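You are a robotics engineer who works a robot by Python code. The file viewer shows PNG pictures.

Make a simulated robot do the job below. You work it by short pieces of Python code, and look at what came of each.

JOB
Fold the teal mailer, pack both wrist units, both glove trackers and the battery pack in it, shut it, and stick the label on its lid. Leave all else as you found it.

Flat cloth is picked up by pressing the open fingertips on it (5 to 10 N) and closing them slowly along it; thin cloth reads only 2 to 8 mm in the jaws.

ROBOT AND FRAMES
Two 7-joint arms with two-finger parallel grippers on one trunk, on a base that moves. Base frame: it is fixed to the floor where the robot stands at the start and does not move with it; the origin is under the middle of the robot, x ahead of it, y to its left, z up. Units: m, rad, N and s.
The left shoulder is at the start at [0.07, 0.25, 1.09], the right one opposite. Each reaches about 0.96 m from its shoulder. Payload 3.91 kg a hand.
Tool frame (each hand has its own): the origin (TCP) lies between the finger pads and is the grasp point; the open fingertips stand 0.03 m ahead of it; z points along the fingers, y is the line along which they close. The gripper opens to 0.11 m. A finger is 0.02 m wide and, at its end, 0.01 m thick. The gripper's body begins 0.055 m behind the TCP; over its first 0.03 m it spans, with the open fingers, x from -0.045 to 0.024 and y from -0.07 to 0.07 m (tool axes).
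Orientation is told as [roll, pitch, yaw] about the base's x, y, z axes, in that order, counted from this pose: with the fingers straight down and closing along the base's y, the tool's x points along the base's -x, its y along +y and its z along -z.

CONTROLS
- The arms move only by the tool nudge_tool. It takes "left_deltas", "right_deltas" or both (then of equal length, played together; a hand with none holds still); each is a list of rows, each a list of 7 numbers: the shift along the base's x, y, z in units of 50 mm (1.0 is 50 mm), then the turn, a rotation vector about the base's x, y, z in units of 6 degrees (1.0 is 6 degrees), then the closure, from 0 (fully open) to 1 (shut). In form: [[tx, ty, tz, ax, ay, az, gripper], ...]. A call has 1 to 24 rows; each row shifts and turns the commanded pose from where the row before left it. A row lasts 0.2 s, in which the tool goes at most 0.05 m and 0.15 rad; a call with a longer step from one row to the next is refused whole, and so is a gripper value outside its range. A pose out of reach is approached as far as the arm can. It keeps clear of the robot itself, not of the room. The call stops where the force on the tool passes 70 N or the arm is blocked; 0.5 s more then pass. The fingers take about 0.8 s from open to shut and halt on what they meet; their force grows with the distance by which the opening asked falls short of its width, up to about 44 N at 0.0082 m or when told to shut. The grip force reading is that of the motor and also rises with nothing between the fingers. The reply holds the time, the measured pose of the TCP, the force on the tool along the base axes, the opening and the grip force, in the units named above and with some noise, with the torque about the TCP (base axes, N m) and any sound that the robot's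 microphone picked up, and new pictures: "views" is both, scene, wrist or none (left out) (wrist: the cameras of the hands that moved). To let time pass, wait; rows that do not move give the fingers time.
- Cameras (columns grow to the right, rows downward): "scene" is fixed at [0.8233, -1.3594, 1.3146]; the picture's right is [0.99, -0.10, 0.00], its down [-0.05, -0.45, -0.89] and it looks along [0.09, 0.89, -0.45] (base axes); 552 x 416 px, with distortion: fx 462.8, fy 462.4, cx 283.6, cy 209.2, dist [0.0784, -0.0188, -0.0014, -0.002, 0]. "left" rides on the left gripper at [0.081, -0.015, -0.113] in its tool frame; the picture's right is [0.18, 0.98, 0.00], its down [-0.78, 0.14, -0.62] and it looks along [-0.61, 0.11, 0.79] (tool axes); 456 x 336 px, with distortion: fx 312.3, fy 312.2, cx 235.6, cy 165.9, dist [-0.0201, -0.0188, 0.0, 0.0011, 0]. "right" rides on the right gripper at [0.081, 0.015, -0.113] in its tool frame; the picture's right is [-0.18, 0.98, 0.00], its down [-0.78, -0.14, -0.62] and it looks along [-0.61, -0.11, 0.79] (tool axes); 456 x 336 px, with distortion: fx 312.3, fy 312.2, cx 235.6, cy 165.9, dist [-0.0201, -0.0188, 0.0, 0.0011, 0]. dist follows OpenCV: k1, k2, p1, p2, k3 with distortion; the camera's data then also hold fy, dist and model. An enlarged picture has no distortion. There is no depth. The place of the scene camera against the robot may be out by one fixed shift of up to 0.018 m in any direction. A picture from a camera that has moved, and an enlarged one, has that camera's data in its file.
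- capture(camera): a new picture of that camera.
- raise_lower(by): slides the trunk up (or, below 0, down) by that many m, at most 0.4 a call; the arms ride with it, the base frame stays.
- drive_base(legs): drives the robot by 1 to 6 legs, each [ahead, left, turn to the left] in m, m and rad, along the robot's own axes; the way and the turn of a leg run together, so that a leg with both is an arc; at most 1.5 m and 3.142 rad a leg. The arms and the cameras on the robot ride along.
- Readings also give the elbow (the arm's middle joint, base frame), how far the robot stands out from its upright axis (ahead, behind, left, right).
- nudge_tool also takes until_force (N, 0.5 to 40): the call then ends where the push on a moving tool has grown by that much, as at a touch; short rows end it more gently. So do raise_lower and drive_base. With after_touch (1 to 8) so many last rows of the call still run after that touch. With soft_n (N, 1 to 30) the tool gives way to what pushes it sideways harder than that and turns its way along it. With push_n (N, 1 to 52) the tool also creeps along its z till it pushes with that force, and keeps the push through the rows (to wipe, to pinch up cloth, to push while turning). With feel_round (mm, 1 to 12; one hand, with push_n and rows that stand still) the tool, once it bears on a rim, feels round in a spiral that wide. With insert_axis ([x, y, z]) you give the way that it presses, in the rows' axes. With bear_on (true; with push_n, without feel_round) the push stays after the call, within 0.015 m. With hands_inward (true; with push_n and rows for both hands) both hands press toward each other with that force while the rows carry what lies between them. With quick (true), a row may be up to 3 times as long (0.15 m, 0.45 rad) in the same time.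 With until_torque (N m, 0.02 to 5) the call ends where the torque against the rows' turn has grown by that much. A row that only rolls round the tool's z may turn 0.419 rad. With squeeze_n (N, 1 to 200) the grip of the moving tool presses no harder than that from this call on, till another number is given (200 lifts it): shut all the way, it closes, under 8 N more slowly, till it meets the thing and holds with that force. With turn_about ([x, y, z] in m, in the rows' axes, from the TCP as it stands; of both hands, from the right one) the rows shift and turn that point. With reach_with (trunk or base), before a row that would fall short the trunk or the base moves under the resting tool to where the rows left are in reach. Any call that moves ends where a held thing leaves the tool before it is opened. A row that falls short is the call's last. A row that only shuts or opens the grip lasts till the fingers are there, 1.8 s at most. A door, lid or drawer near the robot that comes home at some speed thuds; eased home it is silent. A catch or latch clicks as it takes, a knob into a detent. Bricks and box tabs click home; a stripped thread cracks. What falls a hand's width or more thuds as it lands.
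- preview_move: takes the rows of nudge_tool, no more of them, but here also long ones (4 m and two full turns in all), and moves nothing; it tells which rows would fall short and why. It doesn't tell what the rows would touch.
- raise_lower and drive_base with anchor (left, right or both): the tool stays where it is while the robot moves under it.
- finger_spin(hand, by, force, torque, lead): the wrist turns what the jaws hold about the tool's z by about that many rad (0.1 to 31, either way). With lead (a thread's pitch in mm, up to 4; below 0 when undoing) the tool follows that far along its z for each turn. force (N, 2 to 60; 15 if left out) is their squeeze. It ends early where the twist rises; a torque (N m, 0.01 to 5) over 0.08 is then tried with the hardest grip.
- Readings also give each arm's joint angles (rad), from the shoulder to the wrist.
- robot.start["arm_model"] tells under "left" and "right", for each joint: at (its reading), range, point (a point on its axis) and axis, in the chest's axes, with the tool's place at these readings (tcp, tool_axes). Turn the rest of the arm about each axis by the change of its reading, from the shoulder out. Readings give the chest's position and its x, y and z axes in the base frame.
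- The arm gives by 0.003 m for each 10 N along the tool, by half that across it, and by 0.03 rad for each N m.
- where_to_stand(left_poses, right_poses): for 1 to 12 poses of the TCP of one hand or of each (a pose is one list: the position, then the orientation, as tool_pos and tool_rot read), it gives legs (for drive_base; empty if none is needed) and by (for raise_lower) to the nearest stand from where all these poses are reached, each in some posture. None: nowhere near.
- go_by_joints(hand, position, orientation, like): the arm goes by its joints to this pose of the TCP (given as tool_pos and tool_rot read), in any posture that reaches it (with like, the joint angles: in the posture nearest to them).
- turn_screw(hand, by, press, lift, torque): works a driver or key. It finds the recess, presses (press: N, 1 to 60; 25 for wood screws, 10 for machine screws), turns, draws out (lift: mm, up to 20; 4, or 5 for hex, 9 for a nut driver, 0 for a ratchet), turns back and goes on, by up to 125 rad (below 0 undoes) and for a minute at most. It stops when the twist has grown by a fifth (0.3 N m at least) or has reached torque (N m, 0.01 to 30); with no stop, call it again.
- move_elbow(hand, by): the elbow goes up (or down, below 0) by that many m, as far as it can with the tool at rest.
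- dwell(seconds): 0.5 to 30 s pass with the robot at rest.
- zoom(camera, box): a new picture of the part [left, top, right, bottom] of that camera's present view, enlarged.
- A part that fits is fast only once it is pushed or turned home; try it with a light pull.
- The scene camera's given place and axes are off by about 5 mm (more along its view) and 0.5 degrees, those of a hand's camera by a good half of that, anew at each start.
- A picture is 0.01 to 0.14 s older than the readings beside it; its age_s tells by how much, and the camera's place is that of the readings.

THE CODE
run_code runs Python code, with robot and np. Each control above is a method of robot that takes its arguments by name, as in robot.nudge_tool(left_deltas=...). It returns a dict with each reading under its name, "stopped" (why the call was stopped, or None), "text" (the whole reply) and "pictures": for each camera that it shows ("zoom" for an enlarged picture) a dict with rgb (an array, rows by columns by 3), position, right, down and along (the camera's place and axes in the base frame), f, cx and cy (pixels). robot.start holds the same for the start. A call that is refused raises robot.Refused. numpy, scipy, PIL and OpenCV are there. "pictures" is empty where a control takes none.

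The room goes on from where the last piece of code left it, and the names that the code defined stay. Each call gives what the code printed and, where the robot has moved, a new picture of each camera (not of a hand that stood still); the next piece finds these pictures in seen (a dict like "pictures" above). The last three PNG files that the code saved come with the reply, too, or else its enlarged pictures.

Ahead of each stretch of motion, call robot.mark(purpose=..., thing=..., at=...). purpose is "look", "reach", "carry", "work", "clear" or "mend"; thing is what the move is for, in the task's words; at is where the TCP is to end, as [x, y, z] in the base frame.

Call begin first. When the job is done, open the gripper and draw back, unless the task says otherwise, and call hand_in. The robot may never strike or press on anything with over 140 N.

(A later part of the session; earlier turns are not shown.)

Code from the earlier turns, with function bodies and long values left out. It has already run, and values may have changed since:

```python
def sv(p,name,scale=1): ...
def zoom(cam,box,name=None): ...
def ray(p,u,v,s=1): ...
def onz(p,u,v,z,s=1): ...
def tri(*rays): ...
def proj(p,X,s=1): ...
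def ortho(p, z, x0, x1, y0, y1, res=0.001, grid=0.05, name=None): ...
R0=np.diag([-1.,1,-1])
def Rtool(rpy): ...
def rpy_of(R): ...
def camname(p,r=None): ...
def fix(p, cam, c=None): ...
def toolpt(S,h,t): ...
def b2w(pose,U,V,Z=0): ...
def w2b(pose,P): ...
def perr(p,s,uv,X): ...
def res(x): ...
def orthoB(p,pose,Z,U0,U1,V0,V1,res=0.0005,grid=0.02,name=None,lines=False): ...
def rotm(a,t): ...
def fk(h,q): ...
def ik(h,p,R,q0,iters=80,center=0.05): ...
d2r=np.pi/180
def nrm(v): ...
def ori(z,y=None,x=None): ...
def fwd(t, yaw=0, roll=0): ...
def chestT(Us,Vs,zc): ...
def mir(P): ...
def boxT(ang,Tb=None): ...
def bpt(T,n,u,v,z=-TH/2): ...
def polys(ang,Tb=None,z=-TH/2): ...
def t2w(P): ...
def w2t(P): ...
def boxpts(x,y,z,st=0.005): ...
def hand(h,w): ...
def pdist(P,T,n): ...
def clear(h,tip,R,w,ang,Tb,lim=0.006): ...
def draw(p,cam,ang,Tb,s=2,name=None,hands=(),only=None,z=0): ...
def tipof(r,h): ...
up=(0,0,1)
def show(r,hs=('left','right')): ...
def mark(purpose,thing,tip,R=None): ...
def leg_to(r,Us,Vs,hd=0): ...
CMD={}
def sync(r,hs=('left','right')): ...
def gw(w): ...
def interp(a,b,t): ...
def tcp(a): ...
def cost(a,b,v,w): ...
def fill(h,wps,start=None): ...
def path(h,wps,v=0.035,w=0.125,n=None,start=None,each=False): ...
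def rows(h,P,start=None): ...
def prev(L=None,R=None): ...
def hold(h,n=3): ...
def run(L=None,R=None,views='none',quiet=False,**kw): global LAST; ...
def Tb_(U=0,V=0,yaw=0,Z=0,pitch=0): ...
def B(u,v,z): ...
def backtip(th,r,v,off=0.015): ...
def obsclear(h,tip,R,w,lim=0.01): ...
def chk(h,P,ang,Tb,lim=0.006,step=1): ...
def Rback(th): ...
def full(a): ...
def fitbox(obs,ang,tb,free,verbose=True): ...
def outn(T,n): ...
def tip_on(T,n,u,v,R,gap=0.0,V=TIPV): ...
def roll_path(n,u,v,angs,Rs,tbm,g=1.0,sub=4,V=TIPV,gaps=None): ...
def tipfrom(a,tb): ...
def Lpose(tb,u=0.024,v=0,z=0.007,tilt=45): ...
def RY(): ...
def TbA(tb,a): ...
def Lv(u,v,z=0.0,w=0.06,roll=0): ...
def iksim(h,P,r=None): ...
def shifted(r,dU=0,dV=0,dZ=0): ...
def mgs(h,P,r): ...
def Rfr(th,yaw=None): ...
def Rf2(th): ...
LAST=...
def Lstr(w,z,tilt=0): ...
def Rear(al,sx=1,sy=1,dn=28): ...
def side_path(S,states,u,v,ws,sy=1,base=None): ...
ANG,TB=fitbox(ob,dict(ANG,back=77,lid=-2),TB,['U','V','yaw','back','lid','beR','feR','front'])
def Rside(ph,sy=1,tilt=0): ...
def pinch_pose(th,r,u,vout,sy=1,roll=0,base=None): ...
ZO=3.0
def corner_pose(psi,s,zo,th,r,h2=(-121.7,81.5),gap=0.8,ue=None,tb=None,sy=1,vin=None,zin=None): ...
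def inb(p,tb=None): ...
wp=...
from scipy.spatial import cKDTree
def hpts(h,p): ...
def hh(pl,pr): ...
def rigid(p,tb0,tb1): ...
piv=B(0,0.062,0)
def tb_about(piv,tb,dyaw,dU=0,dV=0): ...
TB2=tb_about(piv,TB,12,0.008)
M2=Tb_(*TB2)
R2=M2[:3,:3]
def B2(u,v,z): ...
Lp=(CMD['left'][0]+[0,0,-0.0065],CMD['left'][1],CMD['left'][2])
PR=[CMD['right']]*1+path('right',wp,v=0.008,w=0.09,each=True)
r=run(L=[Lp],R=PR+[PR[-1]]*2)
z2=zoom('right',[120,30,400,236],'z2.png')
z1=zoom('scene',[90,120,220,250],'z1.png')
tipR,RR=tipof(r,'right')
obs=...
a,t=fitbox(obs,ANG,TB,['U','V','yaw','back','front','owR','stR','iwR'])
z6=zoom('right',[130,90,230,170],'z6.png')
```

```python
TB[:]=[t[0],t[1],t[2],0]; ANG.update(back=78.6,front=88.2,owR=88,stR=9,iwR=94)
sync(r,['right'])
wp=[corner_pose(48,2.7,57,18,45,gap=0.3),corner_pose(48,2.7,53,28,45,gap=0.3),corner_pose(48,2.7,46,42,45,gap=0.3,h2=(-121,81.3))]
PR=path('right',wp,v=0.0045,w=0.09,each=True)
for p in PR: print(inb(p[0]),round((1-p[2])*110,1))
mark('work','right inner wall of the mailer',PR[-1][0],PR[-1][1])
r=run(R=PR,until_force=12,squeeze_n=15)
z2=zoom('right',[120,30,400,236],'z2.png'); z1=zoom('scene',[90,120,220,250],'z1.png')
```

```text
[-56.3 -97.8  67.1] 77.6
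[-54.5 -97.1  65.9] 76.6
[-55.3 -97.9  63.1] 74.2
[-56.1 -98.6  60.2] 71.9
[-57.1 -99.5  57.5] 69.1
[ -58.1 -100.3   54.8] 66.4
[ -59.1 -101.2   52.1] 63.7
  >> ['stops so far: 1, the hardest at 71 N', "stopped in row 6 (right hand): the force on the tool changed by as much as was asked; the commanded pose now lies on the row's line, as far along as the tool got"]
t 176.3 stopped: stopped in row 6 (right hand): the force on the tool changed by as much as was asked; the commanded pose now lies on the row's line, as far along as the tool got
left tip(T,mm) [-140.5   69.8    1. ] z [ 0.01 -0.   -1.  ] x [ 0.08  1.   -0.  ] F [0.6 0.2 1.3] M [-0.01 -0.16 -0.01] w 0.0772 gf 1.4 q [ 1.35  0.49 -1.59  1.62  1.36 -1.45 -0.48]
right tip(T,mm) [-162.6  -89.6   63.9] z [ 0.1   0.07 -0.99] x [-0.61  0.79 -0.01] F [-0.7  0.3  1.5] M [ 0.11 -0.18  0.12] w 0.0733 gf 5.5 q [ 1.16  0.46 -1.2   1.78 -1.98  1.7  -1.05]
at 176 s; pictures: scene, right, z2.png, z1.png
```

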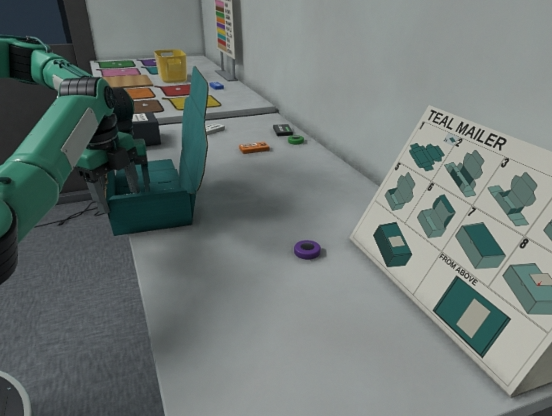

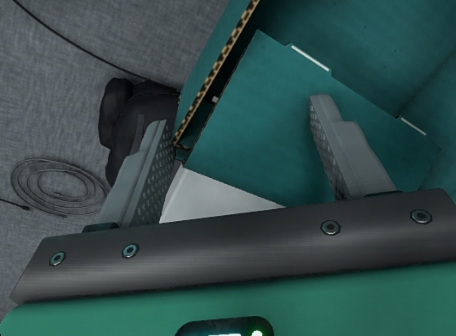

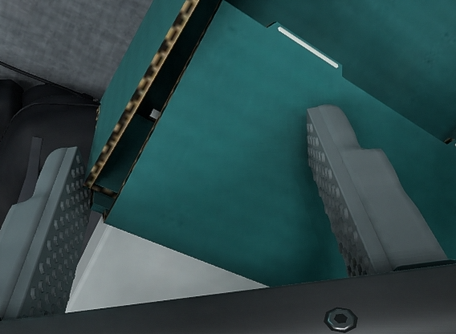

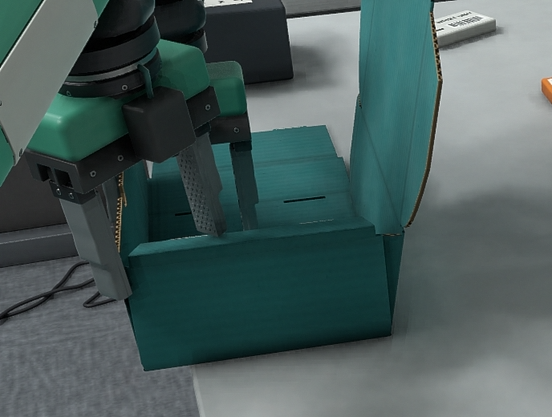

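```python
obs=[('scene',z1,1,(143,370),'owR',-80.6,-123,-0.0025),('scene',z1,1,(392,335),'owR',80.6,-123,-0.0025),
('scene',z1,1,(305,199.5),'base',42,116),('scene',z1,1,(404,231),'back',154.5,-120,-0.0025),('scene',z1,1,(326,125.5),'iwL',73.5,278.5),
('right',z2,1,(89,208),'owR',-80.6,-199,-0.0025),('right',z2,1,(90,186),'front',-154.5,-120,-0.00125),
('right',z2,1,(106,219),'iwR',-76.5,-206,-0.0025),('right',z2,1,(342,78),'iwR',-27,-278.5,-0.0025)]
a,t=fitbox(obs,ANG,TB,['U','V','yaw','back','front','owR','stR','iwR'])
TB[:]=[t[0],t[1],t[2],0]
sync(r)
print(inb(CMD['left'][0]),inb(CMD['right'][0]),(1-CMD['right'][2])*110)
piv=B(0,0.062,0)
TB2=tb_about(piv,TB,12,0.005)
print(TB2,[np.round((Tb_(*TB2)@[u/1e3,v/1e3,0,1])[:2]*1e3) for u,v in[(-80.6,-124),(-80,123),(-73.5,278.5),(73.5,278.5)]])
L0=(CMD['left'][0]+[0,0,-0.003],CMD['left'][1],CMD['left'][2]); R0_=CMD['right']
ss=[0,0.06,0.2,0.4,0.6,0.8,0.94,1]
PL=[rigid(L0,TB,tb_about(piv,TB,12*s,0.005*s)) for s in ss]; PR=[rigid(R0_,TB,tb_about(piv,TB,12*s,0.005*s)) for s in ss]
print(mgs('left',PL,r)[0],mgs('right',PR,r)[0])
mark('mend','teal mailer',PR[-1][0],PR[-1][1])
r=run(L=PL,R=PR)
z2=zoom('right',[120,30,400,236],'z2.png'); z1=zoom('scene',[90,110,240,250],'z1.png')
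```

```text
{'U': -0.0987, 'V': 0.0055, 'yaw': -4.6, 'back': 78.7, 'front': 87.1, 'owR': 88.4, 'stR': 12.0, 'iwR': 100.1} res mm [ 0.3 -0.1  0.1 -0.6  0.2 -0.  -0.   0.4  0.1 -1.  -0.2 -0.1 -0.2  0.5 -0.6  0.7  0.1 -0.9]
[-46.8  60.8   1. ] [-56.  -99.9  63.9] 63.67606632108582
[np.float64(-0.08075318408399157), np.float64(0.005762359409854784), np.float64(7.364369714510984), 0] [array([-145., -128.]), array([-176.,  117.]), array([-189.,  273.]), array([-44., 291.])]
[0.56 0.56 0.57 0.57 0.57 0.57 0.57 0.57] [0.35 0.39 0.43 0.46 0.49 0.52 0.54 0.55]
  >> ['stops so far: 1, the hardest at 71 N']
t 178.5 stopped: None
left tip(T,mm) [-135.2   60.1    0.7] z [ 0.02  0.   -1.  ] x [-0.13  0.99  0.  ] F [2.4 1.7 8.8] M [ 0.14 -0.42 -0.01] w 0.0772 gf 1.6 q [ 1.34  0.46 -1.57  1.58  1.34 -1.47 -0.28]
right tip(T,mm) [-123.7  -99.3   62.8] z [ 0.07  0.07 -0.99] x [-0.76  0.65 -0.01] F [-3.1 -2.9  2.2] M [-0.06  0.02  0.04] w 0.0639 gf 1.9 q [ 1.2   0.45 -1.22  1.62 -1.93  1.66 -1.38]
at 178 s; pictures: scene, right, left, z2.png, z1.png
```

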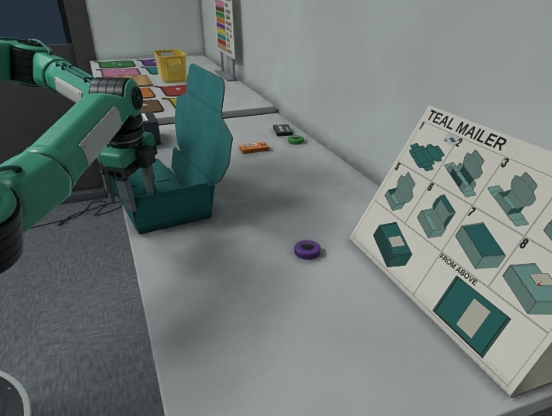

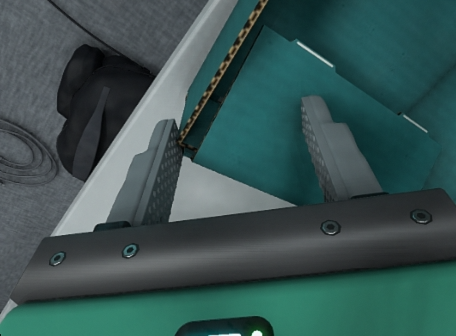

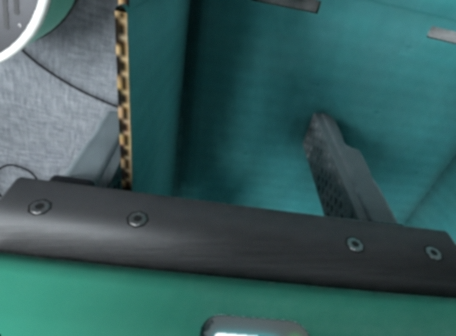

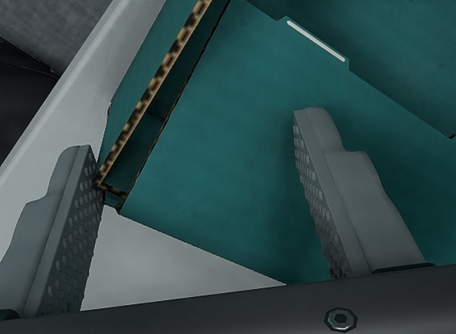

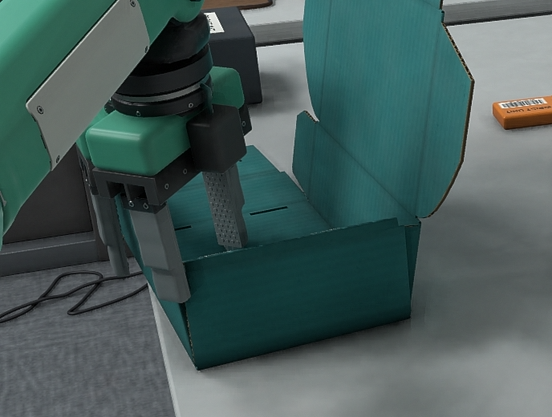

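```python
TB[:]=TB2
z3=zoom('left',[60,0,456,230])
obs=[('scene',z1,1,(196,369),'owR',-80.6,-123,-0.0025),('scene',z1,1,(410,319),'owR',80.6,-123,-0.0025),
('scene',z1,1,(269,209),'base',42,116),('scene',z1,1,(420,224),'back',154.5,-120,-0.0025),('scene',z1,1,(473,79),'lfR',279.5,-178.4,-0.00125),('scene',z1,1,(462,162),'lfR',222,-178.4,-0.00125),
('right',z2,1,(98,182),'front',-154.5,-120,-0.00125),
('right',z2,1,(118,212),'iwR',-76.5,-206,-0.0025),('right',z2,1,(349,75),'iwR',-27,-278.5,-0.0025),('right',z2,1,(279,19),'iwR',-57,-278.5,-0.0025),('right',z2,1,(451,138),'iwR',27,-278.5,-0.0025)]
a,t=fitbox(obs,ANG,TB,['U','V','yaw','back','lid','front','owR','stR','iwR'])
draw(z1,'scene',a,Tb_(*t),2,'d1.png',z=-0.00125)
draw(z2,'right',a,Tb_(*t),2,'d2.png',z=-0.0025,only=['owR','stR','iwR','front','feR'])
draw(z3,'left',a,Tb_(*t),2,'d3.png')
```

```text
{'U': -0.0766, 'V': 0.0091, 'yaw': 7.0, 'back': 78.4, 'lid': 0.0, 'front': 86.2, 'owR': 88.2, 'stR': 40.7, 'iwR': 76.6} res mm [-0.7 -0.4 -0.1 -2.2  0.3  0.9  0.1 -1.5  0.1  1.2 -0.2 -0.2 -0.4  0.8  0.4 -0.5 -0.3 -1.7 -0.4  0.8  0.5  1.3]
at 178 s; pictures: d1.png, d2.png, d3.png
```

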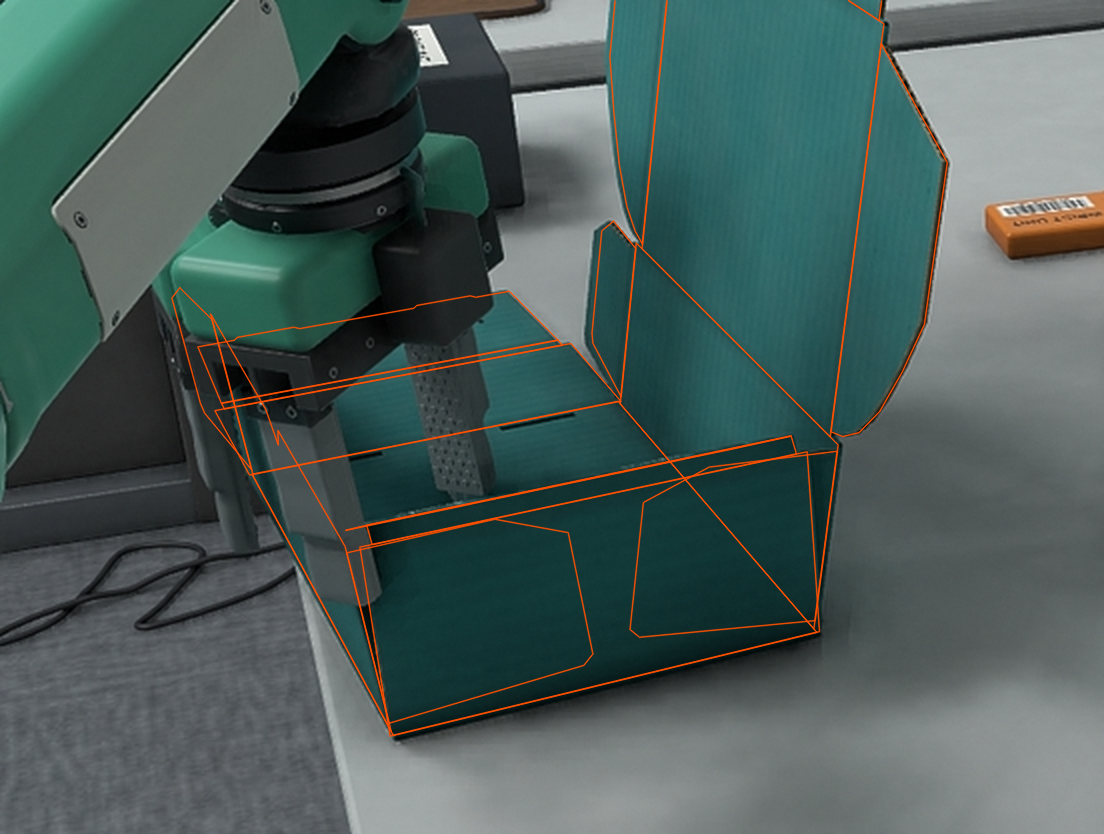

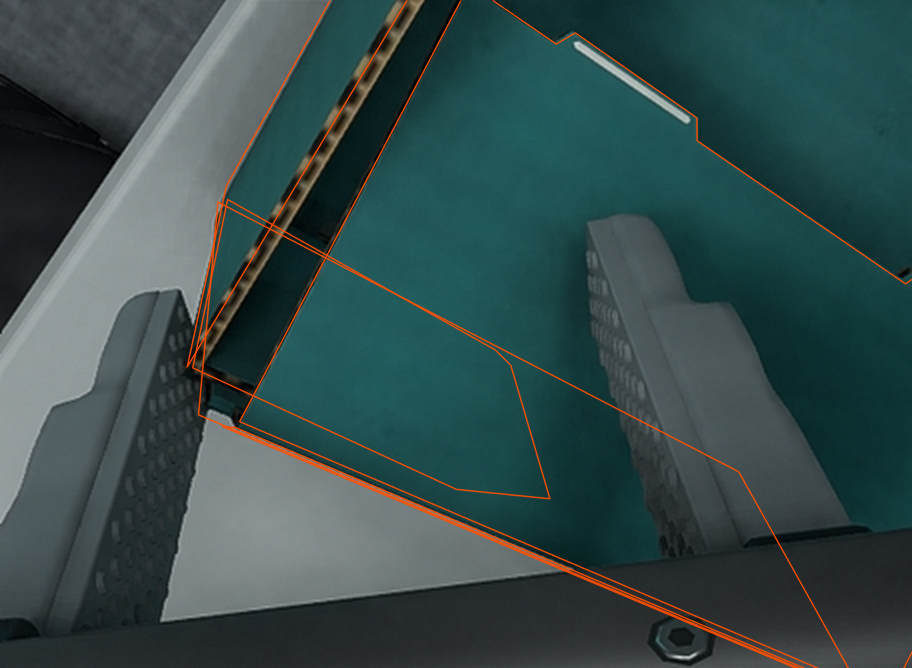

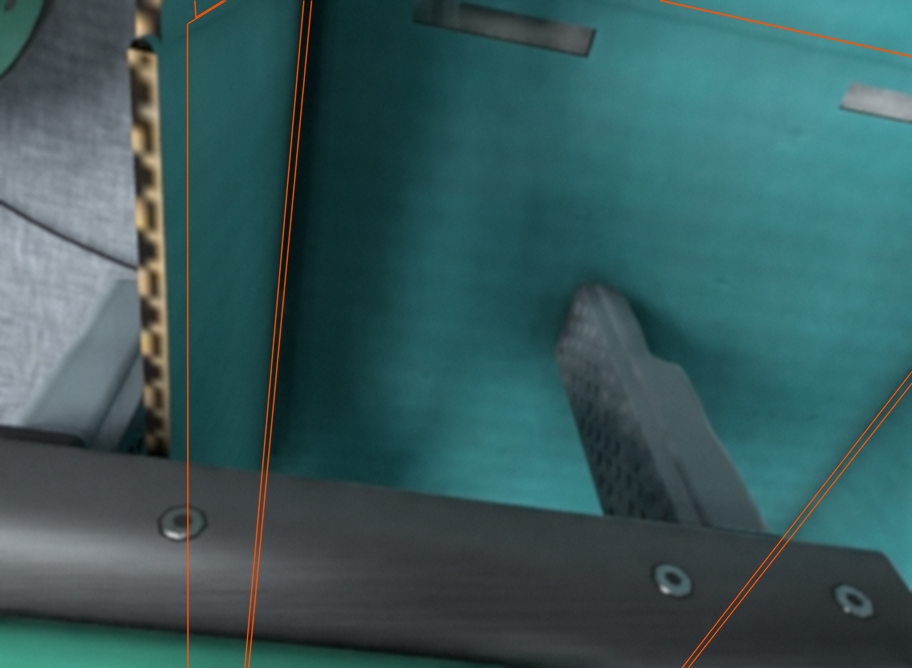

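```python
TB[:]=[t[0]-0.0005,t[1],t[2],0]; ANG.update(back=78.4,lid=0,front=85.5,owR=88.2,stR=30,iwR=87)
def Bm(u,v,z): return B(u/1e3,v/1e3,z/1e3)
sync(r)
RL=RY()@ori((0,0,-1),x=(0,1,0))
l0=inb(CMD['left'][0]);print(l0)
wp=[(Bm(l0[0]-3,l0[1]+2,45),None,gw(0.077)),(Bm(l0[0]-2,l0[1]+10,95),RL,None),(Bm(-10,115,165),RL,None),(Bm(45,160,212),RL,None),(Bm(85,168,218),RL,None),(Bm(103,168,200),RL,None),(Bm(104,168,175),RL,gw(0.07))]
PL=path('left',wp,v=0.04)
PL+=path('left',[(Bm(100,168,175),RL,gw(0.048)),(Bm(82,168,178),RL,gw(0.008))],v=0.005,start=PL[-1],each=True)
n0=len(PL)-5
chk('left',PL[:n0],ANG,Tb_(*TB),0.008)
print([round(hh(p,CMD['right'])*1e3) for p in PL],mgs('left',PL,r)[0].min())
for p in PL: print(inb(p[0]),round((1-p[2])*110))
```

```text
[-51.5  57.7   0.7]
row 0 [-138.   61.   37.] ['tip-/front:7', 'fin-/front:6']
row 1 [-138.   66.   74.] ['tip-/front:6']
[46, 54, 66, 90, 116, 147, 181, 212, 233, 234, 231, 228, 225, 222, 219] 0.33
[-54.   59.3  37.3] 77
[-53.9  64.3  73.6] 77
[-46.6  75.2 106. ] 77
[-29.8  93.4 133.1] 77
[-13.  111.7 160.1] 77
[  9.4 130.9 181.6] 77
[ 33.1 150.3 201.8] 77
[ 62.7 163.5 214.7] 77
[ 94.7 168.  208.3] 77
[104. 168. 175.] 70
[100. 168. 175.] 48
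[ 95.5 168.  175.8] 38
[ 91.  168.  176.5] 28
[ 86.5 168.  177.2] 18
[ 82. 168. 178.] 8
at 178 s; pictures: none, as the robot has not moved
```

```python
wp=[(Bm(l0[0]-3,l0[1]+2,45),None,gw(0.077)),(Bm(l0[0]-2,l0[1]+10,95),RL,None),(Bm(-10,115,168),RL,None),(Bm(45,162,220),RL,None),(Bm(88,170,226),RL,None),(Bm(103,169,205),RL,None),(Bm(104,168,176),RL,gw(0.07))]
PL=path('left',wp,v=0.038)
P2=path('left',[(Bm(100,168,176),RL,gw(0.048)),(Bm(82,168,179),RL,gw(0.008))],v=0.004,start=PL[-1],each=True)
mark('mend','back wall of the mailer',P2[-1][0],P2[-1][1])
r=run(L=PL+P2+[P2[-1]]*2)
z2=zoom('right',[120,30,400,236],'z2.png'); z1=zoom('scene',[90,110,240,250],'z1.png')
```

```text
>> ['stops so far: 1, the hardest at 71 N']
t 182.4 stopped: None
left tip(T,mm) [-16.7 186.5 176.2] z [-0.01 -0.   -1.  ] x [-0.12  0.99 -0.  ] F [ 0.  -0.3 -0.2] M [-0.02 -0.02  0.  ] w 0.0076 gf 0.1 q [ 1.58  0.52 -1.44  1.22  1.54 -1.7  -0.74]
right tip(T,mm) [-123.9  -98.7   64.1] z [ 0.08  0.08 -0.99] x [-0.76  0.65 -0.01] F [-0.2  0.2  1.2] M [ 0.   -0.06 -0.03] w 0.0638 gf 0.6 q [ 1.2   0.45 -1.22  1.63 -1.93  1.66 -1.37]
left meanF [-0.1   0.36 -0.06]
right meanF [ 0.47 -0.34  1.15]
at 182 s; pictures: scene, left, z2.png, z1.png
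```

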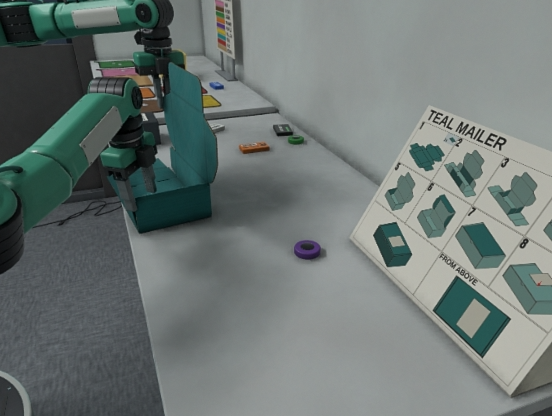

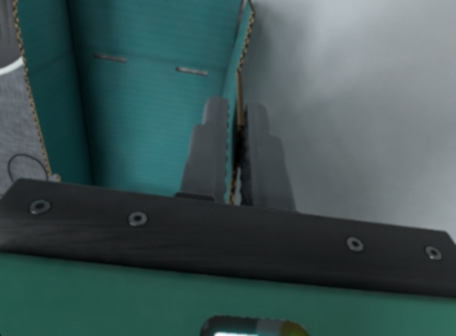

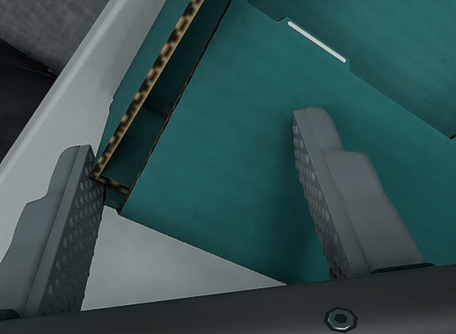

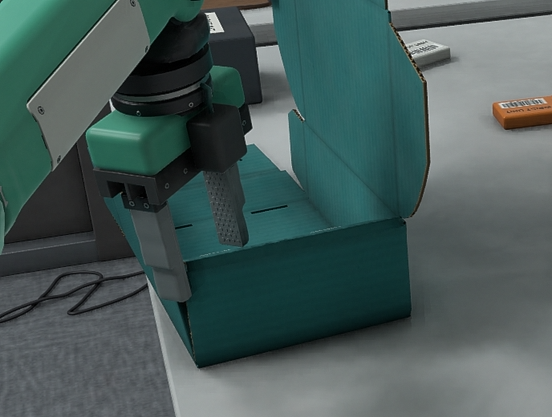

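```python
z3=zoom('left',[0,0,300,220])
obs=[('scene',z1,1,(197,367),'owR',-80.6,-123,-0.0025),('scene',z1,1,(410,317),'owR',80.6,-123,-0.0025),
('scene',z1,1,(270,209),'base',42,116),('scene',z1,1,(407,222),'back',154.5,-120,-0.0025),('scene',z1,1,(426,81),'lfR',279.5,-178.4,-0.00125),('scene',z1,1,(430,165),'lfR',222,-178.4,-0.00125),
('right',z2,1,(94,178),'front',-154.5,-120,-0.00125),
('right',z2,1,(119,212),'iwR',-76.5,-206,-0.0025),('right',z2,1,(349,75),'iwR',-27,-278.5,-0.0025),('right',z2,1,(279,21),'iwR',-57,-278.5,-0.0025),('right',z2,1,(451,138),'iwR',27,-278.5,-0.0025),
('left',seen['left'],1,(111,58),'base',-42,116),('left',seen['left'],1,(192,71),'base',42,116)]
a,t=fitbox(obs,dict(ANG,back=88),TB,['U','V','yaw','back','lid','front','owR','stR','iwR'])
tipR,RR=tipof(r,'right')
z6=zoom('right',[140,100,230,170])
draw(z6,'right',a,Tb_(*t),2,'d2.png',z=-0.0025,only=['owR','stR','iwR','front'])
z7=zoom('scene',[115,180,160,235]); draw(z7,'scene',a,Tb_(*t),2,'d1.png',z=-0.0025,only=['owR','stR','iwR','front'])
draw(z3,'left',a,Tb_(*t),2,'d3.png')
w=r['right_gripper_width']
for sx in(-1,1): print('outer pad tip corner',inb(tipR-RR[:,1]*w/2+sx*0.009*RR[:,0],t),'inner',inb(tipR+RR[:,1]*w/2+sx*0.009*RR[:,0],t))
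```

```text
{'U': -0.0756, 'V': 0.0099, 'yaw': 7.0, 'back': 87.0, 'lid': 2.1, 'front': 85.2, 'owR': 93.1, 'stR': -21.4, 'iwR': 134.6} res mm [-0.5  0.3  0.7 -1.3  0.4  0.5 -0.1  0.3 -0.   1.1  0.2 -0.9 -0.5  1.4 -0.1  0.2 -0.4 -1.9 -0.7 -0.   0.6  1.  -0.3 -1.1  0.9 -0.3]
outer pad tip corner [ -78.3 -130.    60.8] inner [-31.7 -87.1  67.6]
outer pad tip corner [ -90.5 -116.8   60.7] inner [-43.9 -73.8  67.5]
at 182 s; pictures: d2.png, d1.png, d3.png
```

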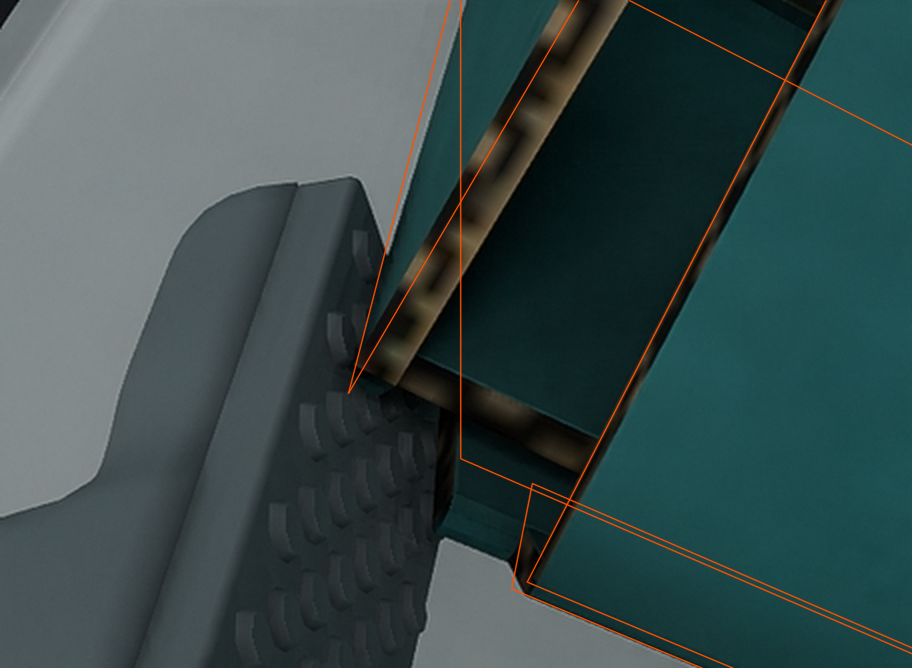

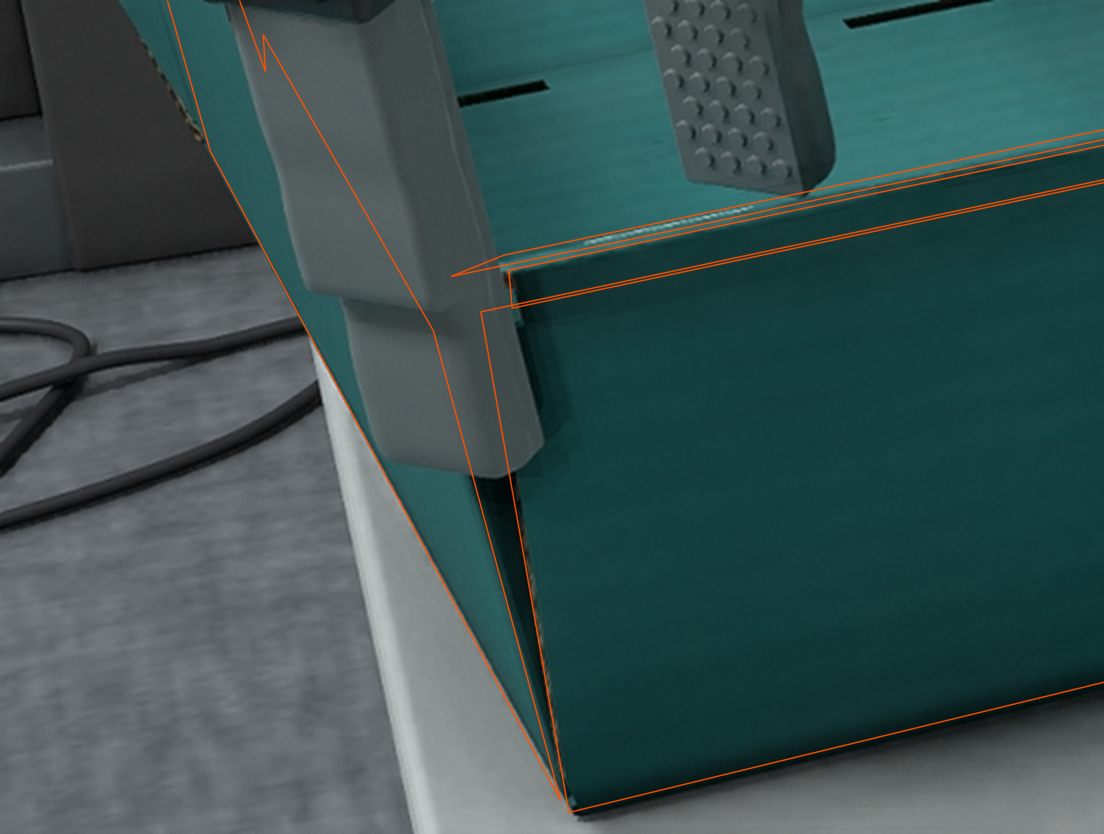

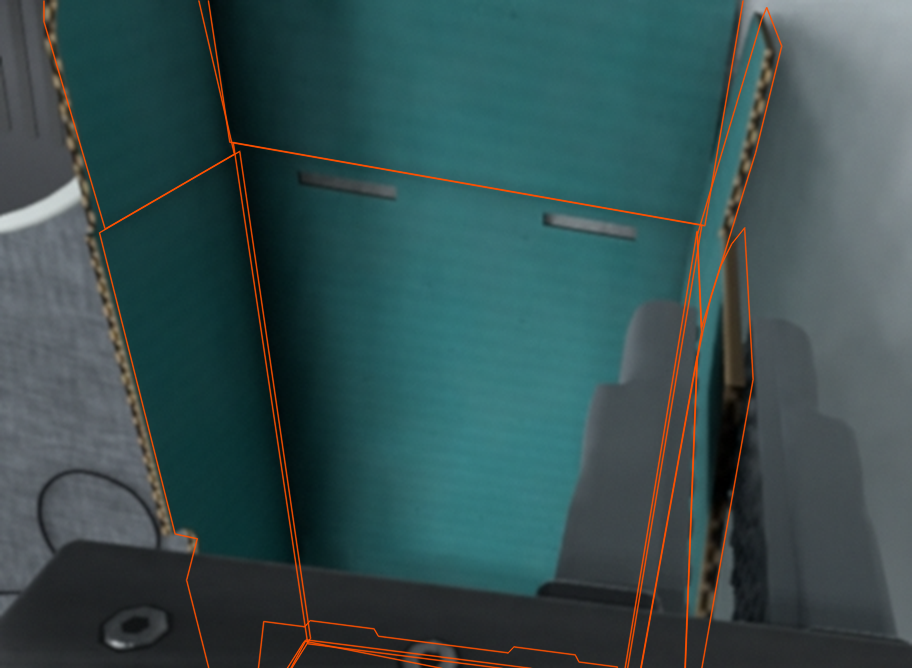

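```python
TB[:]=[t[0]-0.0005,t[1],t[2],0]; ANG.update(back=87,lid=2,front=85,owR=89,stR=35,iwR=81)
sync(r,['right'])
wp=[corner_pose(48,2.7,50,40,40,gap=0.6,h2=(-119,80)),corner_pose(48,2.7,43,55,42,gap=0.3,h2=(-118.5,79.5)),corner_pose(48,2.7,35.5,70,45,gap=0.2,h2=(-117.5,78.5))]
PR=path('right',wp,v=0.005,w=0.09,each=True)
for p in PR: print(inb(p[0]),round((1-p[2])*110,1))
print(mgs('right',PR,r)[0].min())
mark('work','right inner wall of the mailer',PR[-1][0],PR[-1][1])
r=run(R=PR,until_force=20,squeeze_n=18)
z2=zoom('right',[120,30,400,236],'z2.png'); z1=zoom('scene',[90,110,240,250],'z1.png'); z3=zoom('left',[0,0,300,220],'z3.png')
```

```text
[ -60.1 -101.9   59.9] 63.2
[ -59.7 -101.8   55.6] 62.7
[ -61.2 -103.2   51.5] 58.1
[ -62.8 -104.6   47.4] 53.5
[ -64.2 -105.8   44.6] 49.7
[ -65.5 -107.1   41.8] 45.9
[ -66.9 -108.3   39.1] 42.1
0.38
  >> ['stops so far: 1, the hardest at 71 N']
t 184.1 stopped: None
left tip(T,mm) [-16.6 186.7 176.2] z [-0.01 -0.   -1.  ] x [-0.12  0.99 -0.  ] F [-0.2 -0.3  0. ] M [-0.01 -0.03  0.02] w 0.0076 gf 0.0 q [ 1.58  0.52 -1.44  1.22  1.54 -1.7  -0.74]
right tip(T,mm) [-128.8 -105.9   37. ] z [ 0.01  0.03 -1.  ] x [-0.76  0.65  0.01] F [ 0.3 -0.5  1.5] M [ 0.05 -0.04 -0.01] w 0.0419 gf 0.6 q [ 1.18  0.44 -1.25  1.59 -1.92  1.68 -1.38]
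at 184 s; pictures: scene, right, z2.png, z1.png, z3.png
```

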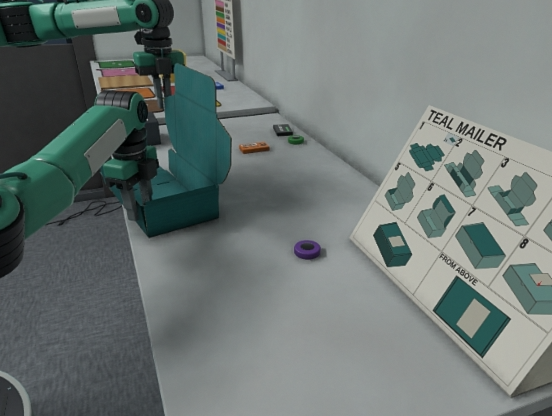

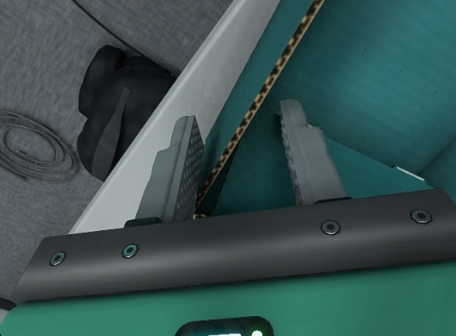

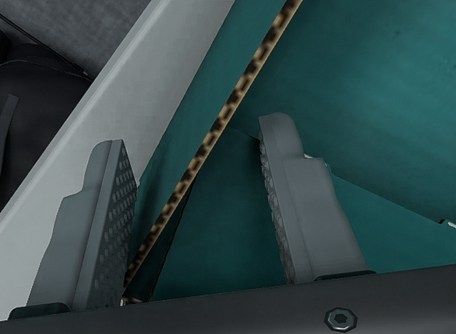

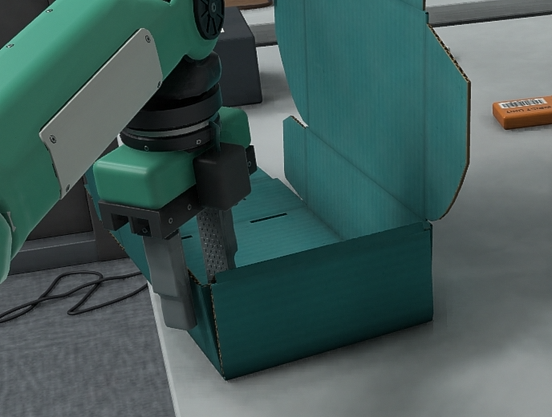

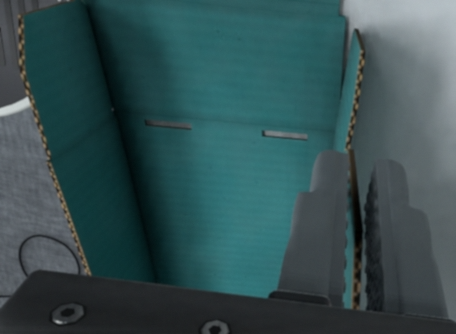

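```python
obs=[('scene',z1,1,(225,380),'owR',-80.6,-123,-0.0025),('scene',z1,1,(433,318),'owR',80.6,-123,-0.0025),('scene',z1,1,(213,286),'owR',-80.6,-199,-0.0025),('scene',z1,1,(431,229),'owR',80.6,-199,-0.0025),
('scene',z1,1,(269,217),'base',42,116),('scene',z1,1,(469,80),'lfR',279.5,-178.4,-0.00125),('scene',z1,1,(467,165),'lfR',222,-178.4,-0.00125),
('right',z2,1,(128,292),'front',-154.5,-120,-0.00125),
('right',z2,1,(228,128),'iwR',-73.5,-278.5,-0.0025),('right',z2,1,(441,221),'iwR',27,-278.5,-0.0025),
('left',z3,1,(168,125),'base',-42,116),('left',z3,1,(285,135),'base',42,116),('left',z3,1,(50,160),'front',-154.5,120,-0.00125),('left',z3,1,(349,150),'back',154.5,120,-0.00125)]
a,t=fitbox(obs,dict(ANG,back=88,stR=45,iwR=100),TB,['U','V','yaw','back','lid','front','owR','stR','iwR'])
tipR,RR=tipof(r,'right');w=r['right_gripper_width']
draw(z2,'right',a,Tb_(*t),2,'d2.png',z=-0.0025,only=['owR','stR','iwR','front'])
z7=zoom('scene',[115,170,215,245]); draw(z7,'scene',a,Tb_(*t),2,'d1.png',z=-0.0025,only=['owR','stR','iwR','front','back'])
sv(z7,'z7.png',2)
for sx in(-1,1): print('outer pad tip corner',inb(tipR-RR[:,1]*w/2+sx*0.009*RR[:,0],t),'inner',inb(tipR+RR[:,1]*w/2+sx*0.009*RR[:,0],t))
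```

```text
{'U': -0.0697, 'V': -0.0086, 'yaw': 11.8, 'back': 82.4, 'lid': 6.1, 'front': 86.9, 'owR': 85.8, 'stR': 59.6, 'iwR': 81.1} res mm [ 0.5 -0.7  0.5 -0.1  0.4 -0.3 -0.3  0.3 -0.4  0.5 -0.7  1.5  2.3 -1.3 -1.1  4.3 -3.2 -2.5  0.4  1.1  0.  -2.6  0.5 -2.1  0.5 -1.2 -0.7 19.8]
outer pad tip corner [ -88.9 -103.1   36.2] inner [-55.6 -77.6  37.6]
outer pad tip corner [-99.8 -88.8  36.4] inner [-66.6 -63.3  37.8]
at 184 s; pictures: d2.png, d1.png, z7.png
```

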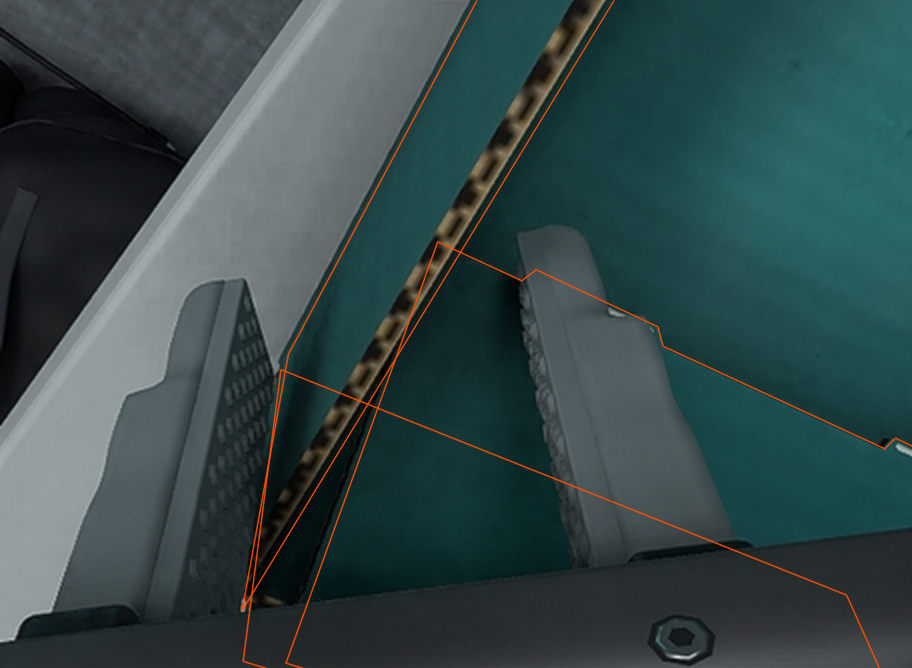

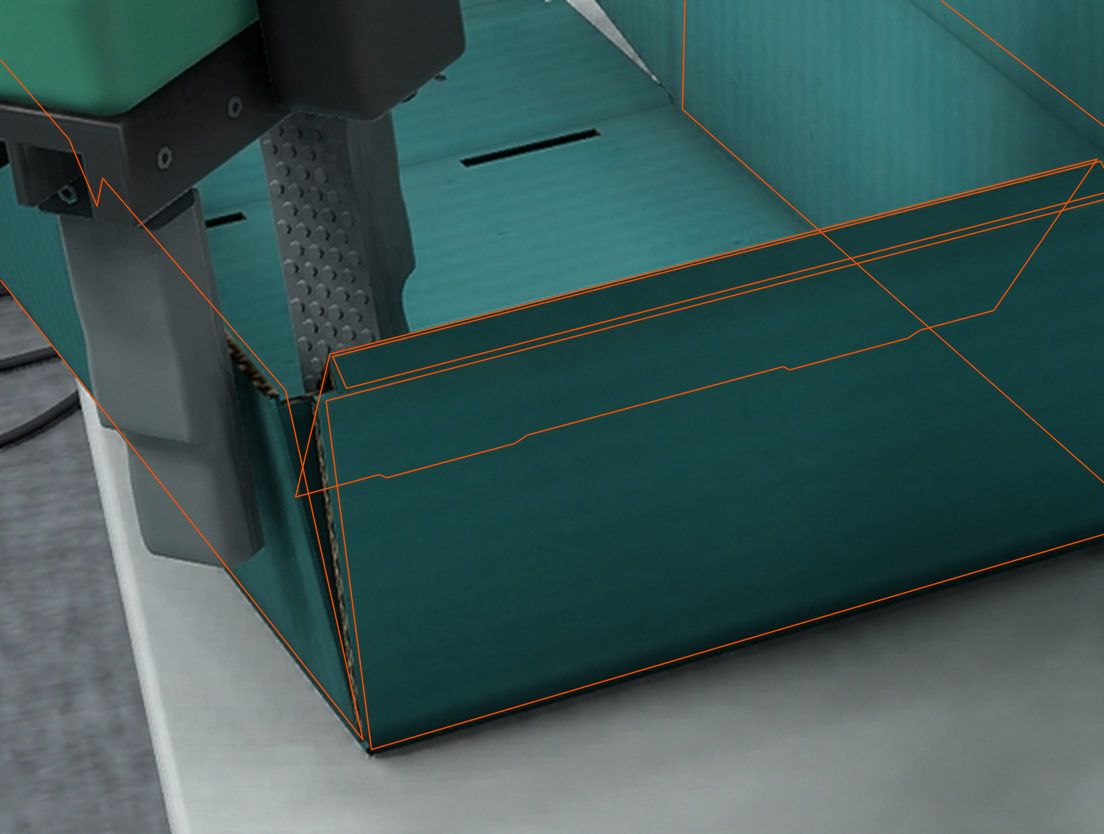

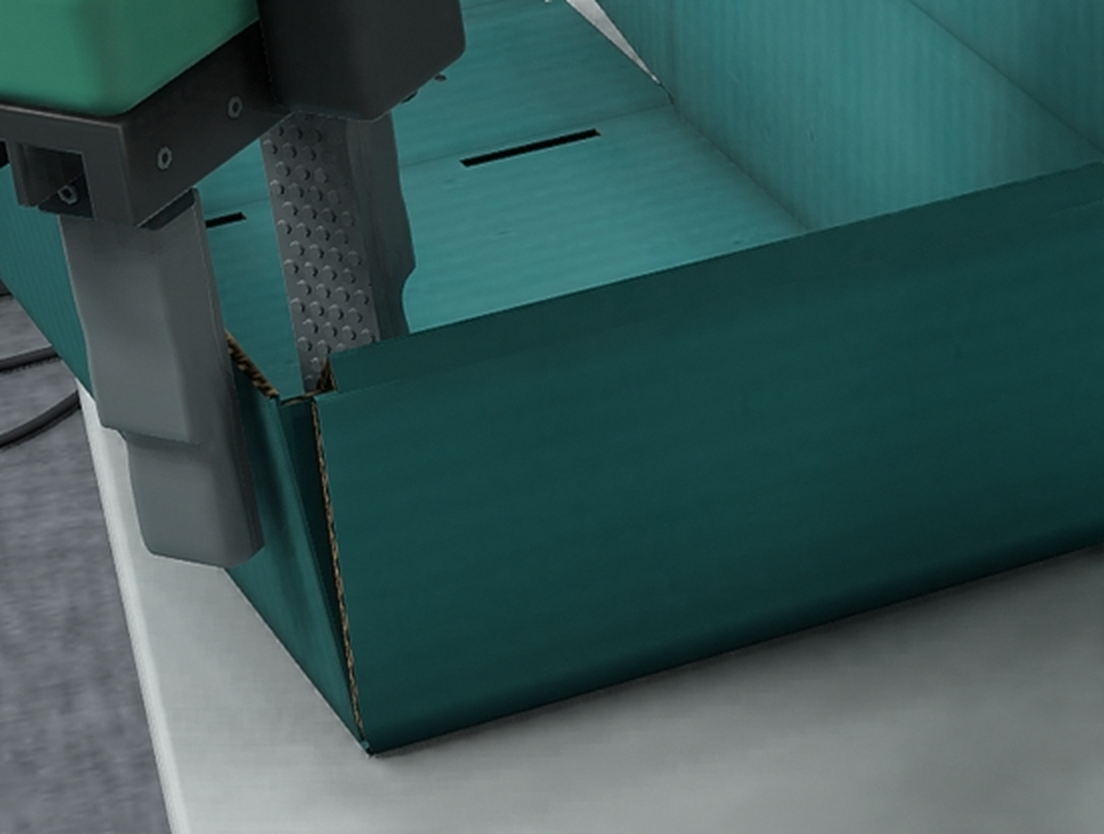

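```python
TB[:]=[t[0]-0.0005,t[1]-0.0005,t[2],0]; ANG.update(back=83,lid=5,front=84,owR=86,stR=58,iwR=82)
sync(r,['right'])
tipR,RR=CMD['right'][:2]
pc=tipR+RR[:,1]*w/2-0.009*RR[:,0]; pcb=inb(pc); print(pcb)
def piv_pose(psi,w,c):
    R=RY()@rotm([0,0,1],-psi*d2r)@R0
    return (Bm(*c)+0.009*R[:,0]-R[:,1]*w/2e3,R,gw(w/1e3))
print(np.round(R0,2))
c=pcb+[0.5,0,0.3]
wp=[piv_pose(49,52,c),piv_pose(41,61,c),piv_pose(30,65,c),piv_pose(15,63,c),piv_pose(5,58,c),piv_pose(0,53,c)]
for p in wp: print(inb(p[0]),clear('right',p[0]-[0,0,ZO/1e3],p[1],(1-p[2])*.11,ANG,Tb_(*TB),0.006))
def sq_pose(u,vin,vout,z,sy=1): return (Bm(u,sy*(vin+vout)/2,z),RY()@R0,gw((vin-vout)/1e3))
u0=c[0]-9
wq=[sq_pose(u0,-84,-128,36.5),sq_pose(u0,-92,-126,35.5),sq_pose(u0,-100,-125,35),sq_pose(u0,-107,-124.5,34.5),sq_pose(u0,-112,-124.3,33.5)]
PR=path('right',wp,v=0.02,w=0.14,each=True); PR+=path('right',wq,v=0.006,start=PR[-1],each=True)
print(len(PR),mgs('right',PR,r)[0].min())
for p in PR: print(inb(p[0]),round((1-p[2])*110,1))
```

```text
[-55.  -77.2  37.6]
[[-1.  0.  0.]
 [ 0.  1.  0.]
 [ 0.  0. -1.]]
[-80.  -87.5  37.9] ['tip+/iwR:0', 'fin-/front:5']
[-81.3 -94.3  37.9] ['tip+/iwR:1']
[ -78.5 -100.8   37.9] ['tip+/iwR:1']
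[ -71.3 -105.3   37.9] ['tip+/iwR:1']
[ -66.  -105.3   37.9] ['tip+/iwR:1', 'tip-/owR:5', 'fin-/owR:4', 'fin-/stR:5']
[ -63.5 -103.7   37.9] ['tip+/iwR:1', 'tip-/owR:2', 'fin-/owR:1', 'fin-/stR:2']
14 0.34
[-80.  -87.5  37.9] 52.0
[-81.3 -94.3  37.9] 61.0
[-79.9 -97.6  37.9] 63.0
[ -78.5 -100.8   37.9] 65.0
[ -74.9 -103.1   37.9] 64.0
[ -71.3 -105.3   37.9] 63.0
[ -68.7 -105.3   37.9] 60.5
[ -66.  -105.3   37.9] 58.0
[ -63.5 -103.7   37.9] 53.0
[ -63.5 -106.    36.5] 44.0
[ -63.5 -109.    35.5] 34.0
[ -63.5 -112.5   35. ] 25.0
[ -63.5 -115.7   34.5] 17.5
[ -63.5 -118.2   33.5] 12.3
at 184 s; pictures: none, as the robot has not moved
```

```python
mark('work','right inner wall of the mailer',PR[-1][0],PR[-1][1])
r=run(R=PR,until_force=25)
z2=zoom('right',[120,30,400,236],'z2.png'); z1=zoom('scene',[110,150,230,245],'z1.png'); z3=zoom('left',[0,0,300,220],'z3.png')
```

```text
>> ['stops so far: 1, the hardest at 71 N']
t 187.5 stopped: None
left tip(T,mm) [-17.7 187.4 176.3] z [-0.02 -0.   -1.  ] x [-0.12  0.99 -0.  ] F [-0.7  2.4  0.2] M [0.02 0.09 0.  ] w 0.0083 gf 2.8 q [ 1.58  0.52 -1.45  1.22  1.55 -1.7  -0.74]
right tip(T,mm) [-107.2 -136.2   36.5] z [ 0.02  0.01 -1.  ] x [-0.98 -0.19 -0.02] F [-0.9 -0.8  6.1] M [ 0.38 -0.39 -0.51] w 0.0485 gf 8.7 q [ 1.26  0.48 -1.34  1.53 -1.86  1.62 -2.34]
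at 189 s; pictures: scene, right, z2.png, z1.png, z3.png
```

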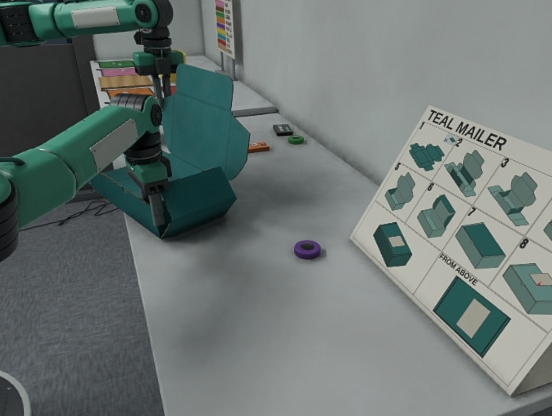

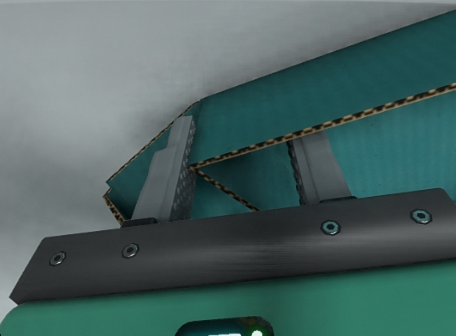

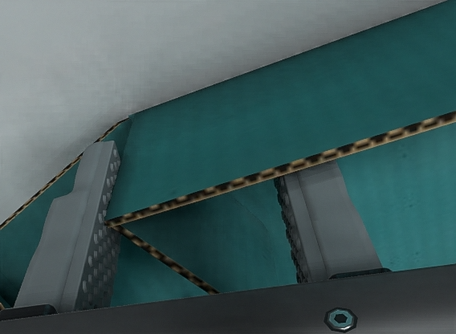

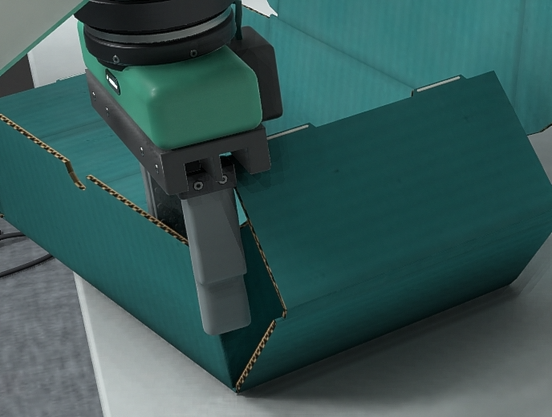

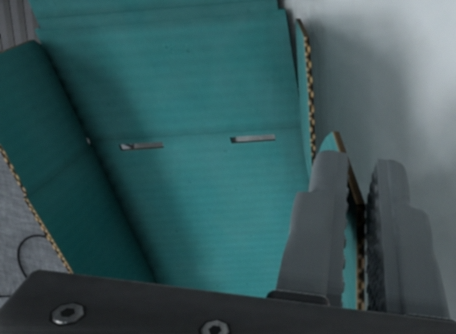

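```python
z0=zoom('scene',[80,50,280,250],'z0.png'); sv(z0,'z0.png',2)
sv(z1,'z1.png',2); sv(seen['right'],'r.png',2)
print(r['text'])
```

```text
time: 187.5
left_tool_pos: [0.6408, -0.162, 1.0074]
left_tool_rot: [-0.019, -0.002, -1.174]
left_ft_force: [-1.3, 2.1, 0.2]
left_wrist_torque: [0.0, 0.09, 0.0]
left_gripper_width: 0.0083
left_gripper_force: 2.8
left_joint angles: [1.583, 0.52, -1.447, 1.215, 1.546, -1.705, -0.74]
left_elbow: [0.299, -0.0245, 1.1556]
right_tool_pos: [0.6432, -0.4985, 0.8676]
right_tool_rot: [0.007, -0.019, 0.466]
right_ft_force: [-0.7, -1.0, 6.1]
right_wrist_torque: [0.47, -0.27, -0.51]
right_gripper_width: 0.0485
right_gripper_force: 8.7
right_joint angles: [1.26, 0.483, -1.34, 1.529, -1.861, 1.618, -2.342]
right_elbow: [0.5097, -0.8488, 1.0413]
right joints allow a turn about the tool's z of: [5.585, -0.524]
trunk travel left (down, up): [-0.583, 0.357]
robot x, y, heading: [-0.0016, -0.5544, 0.262]
stands out: [0.784, 0.29, 0.51, 0.497]
chest position: [-0.0002, -0.5528, 1.147]
chest axes: [[0.9662, 0.2577, -0.0038], [-0.2577, 0.9662, -0.0005], [0.0035, 0.0014, 1.0]]
stops so far: 1, the hardest at 71 N
at 191 s; pictures: z0.png, z1.png, r.png
```

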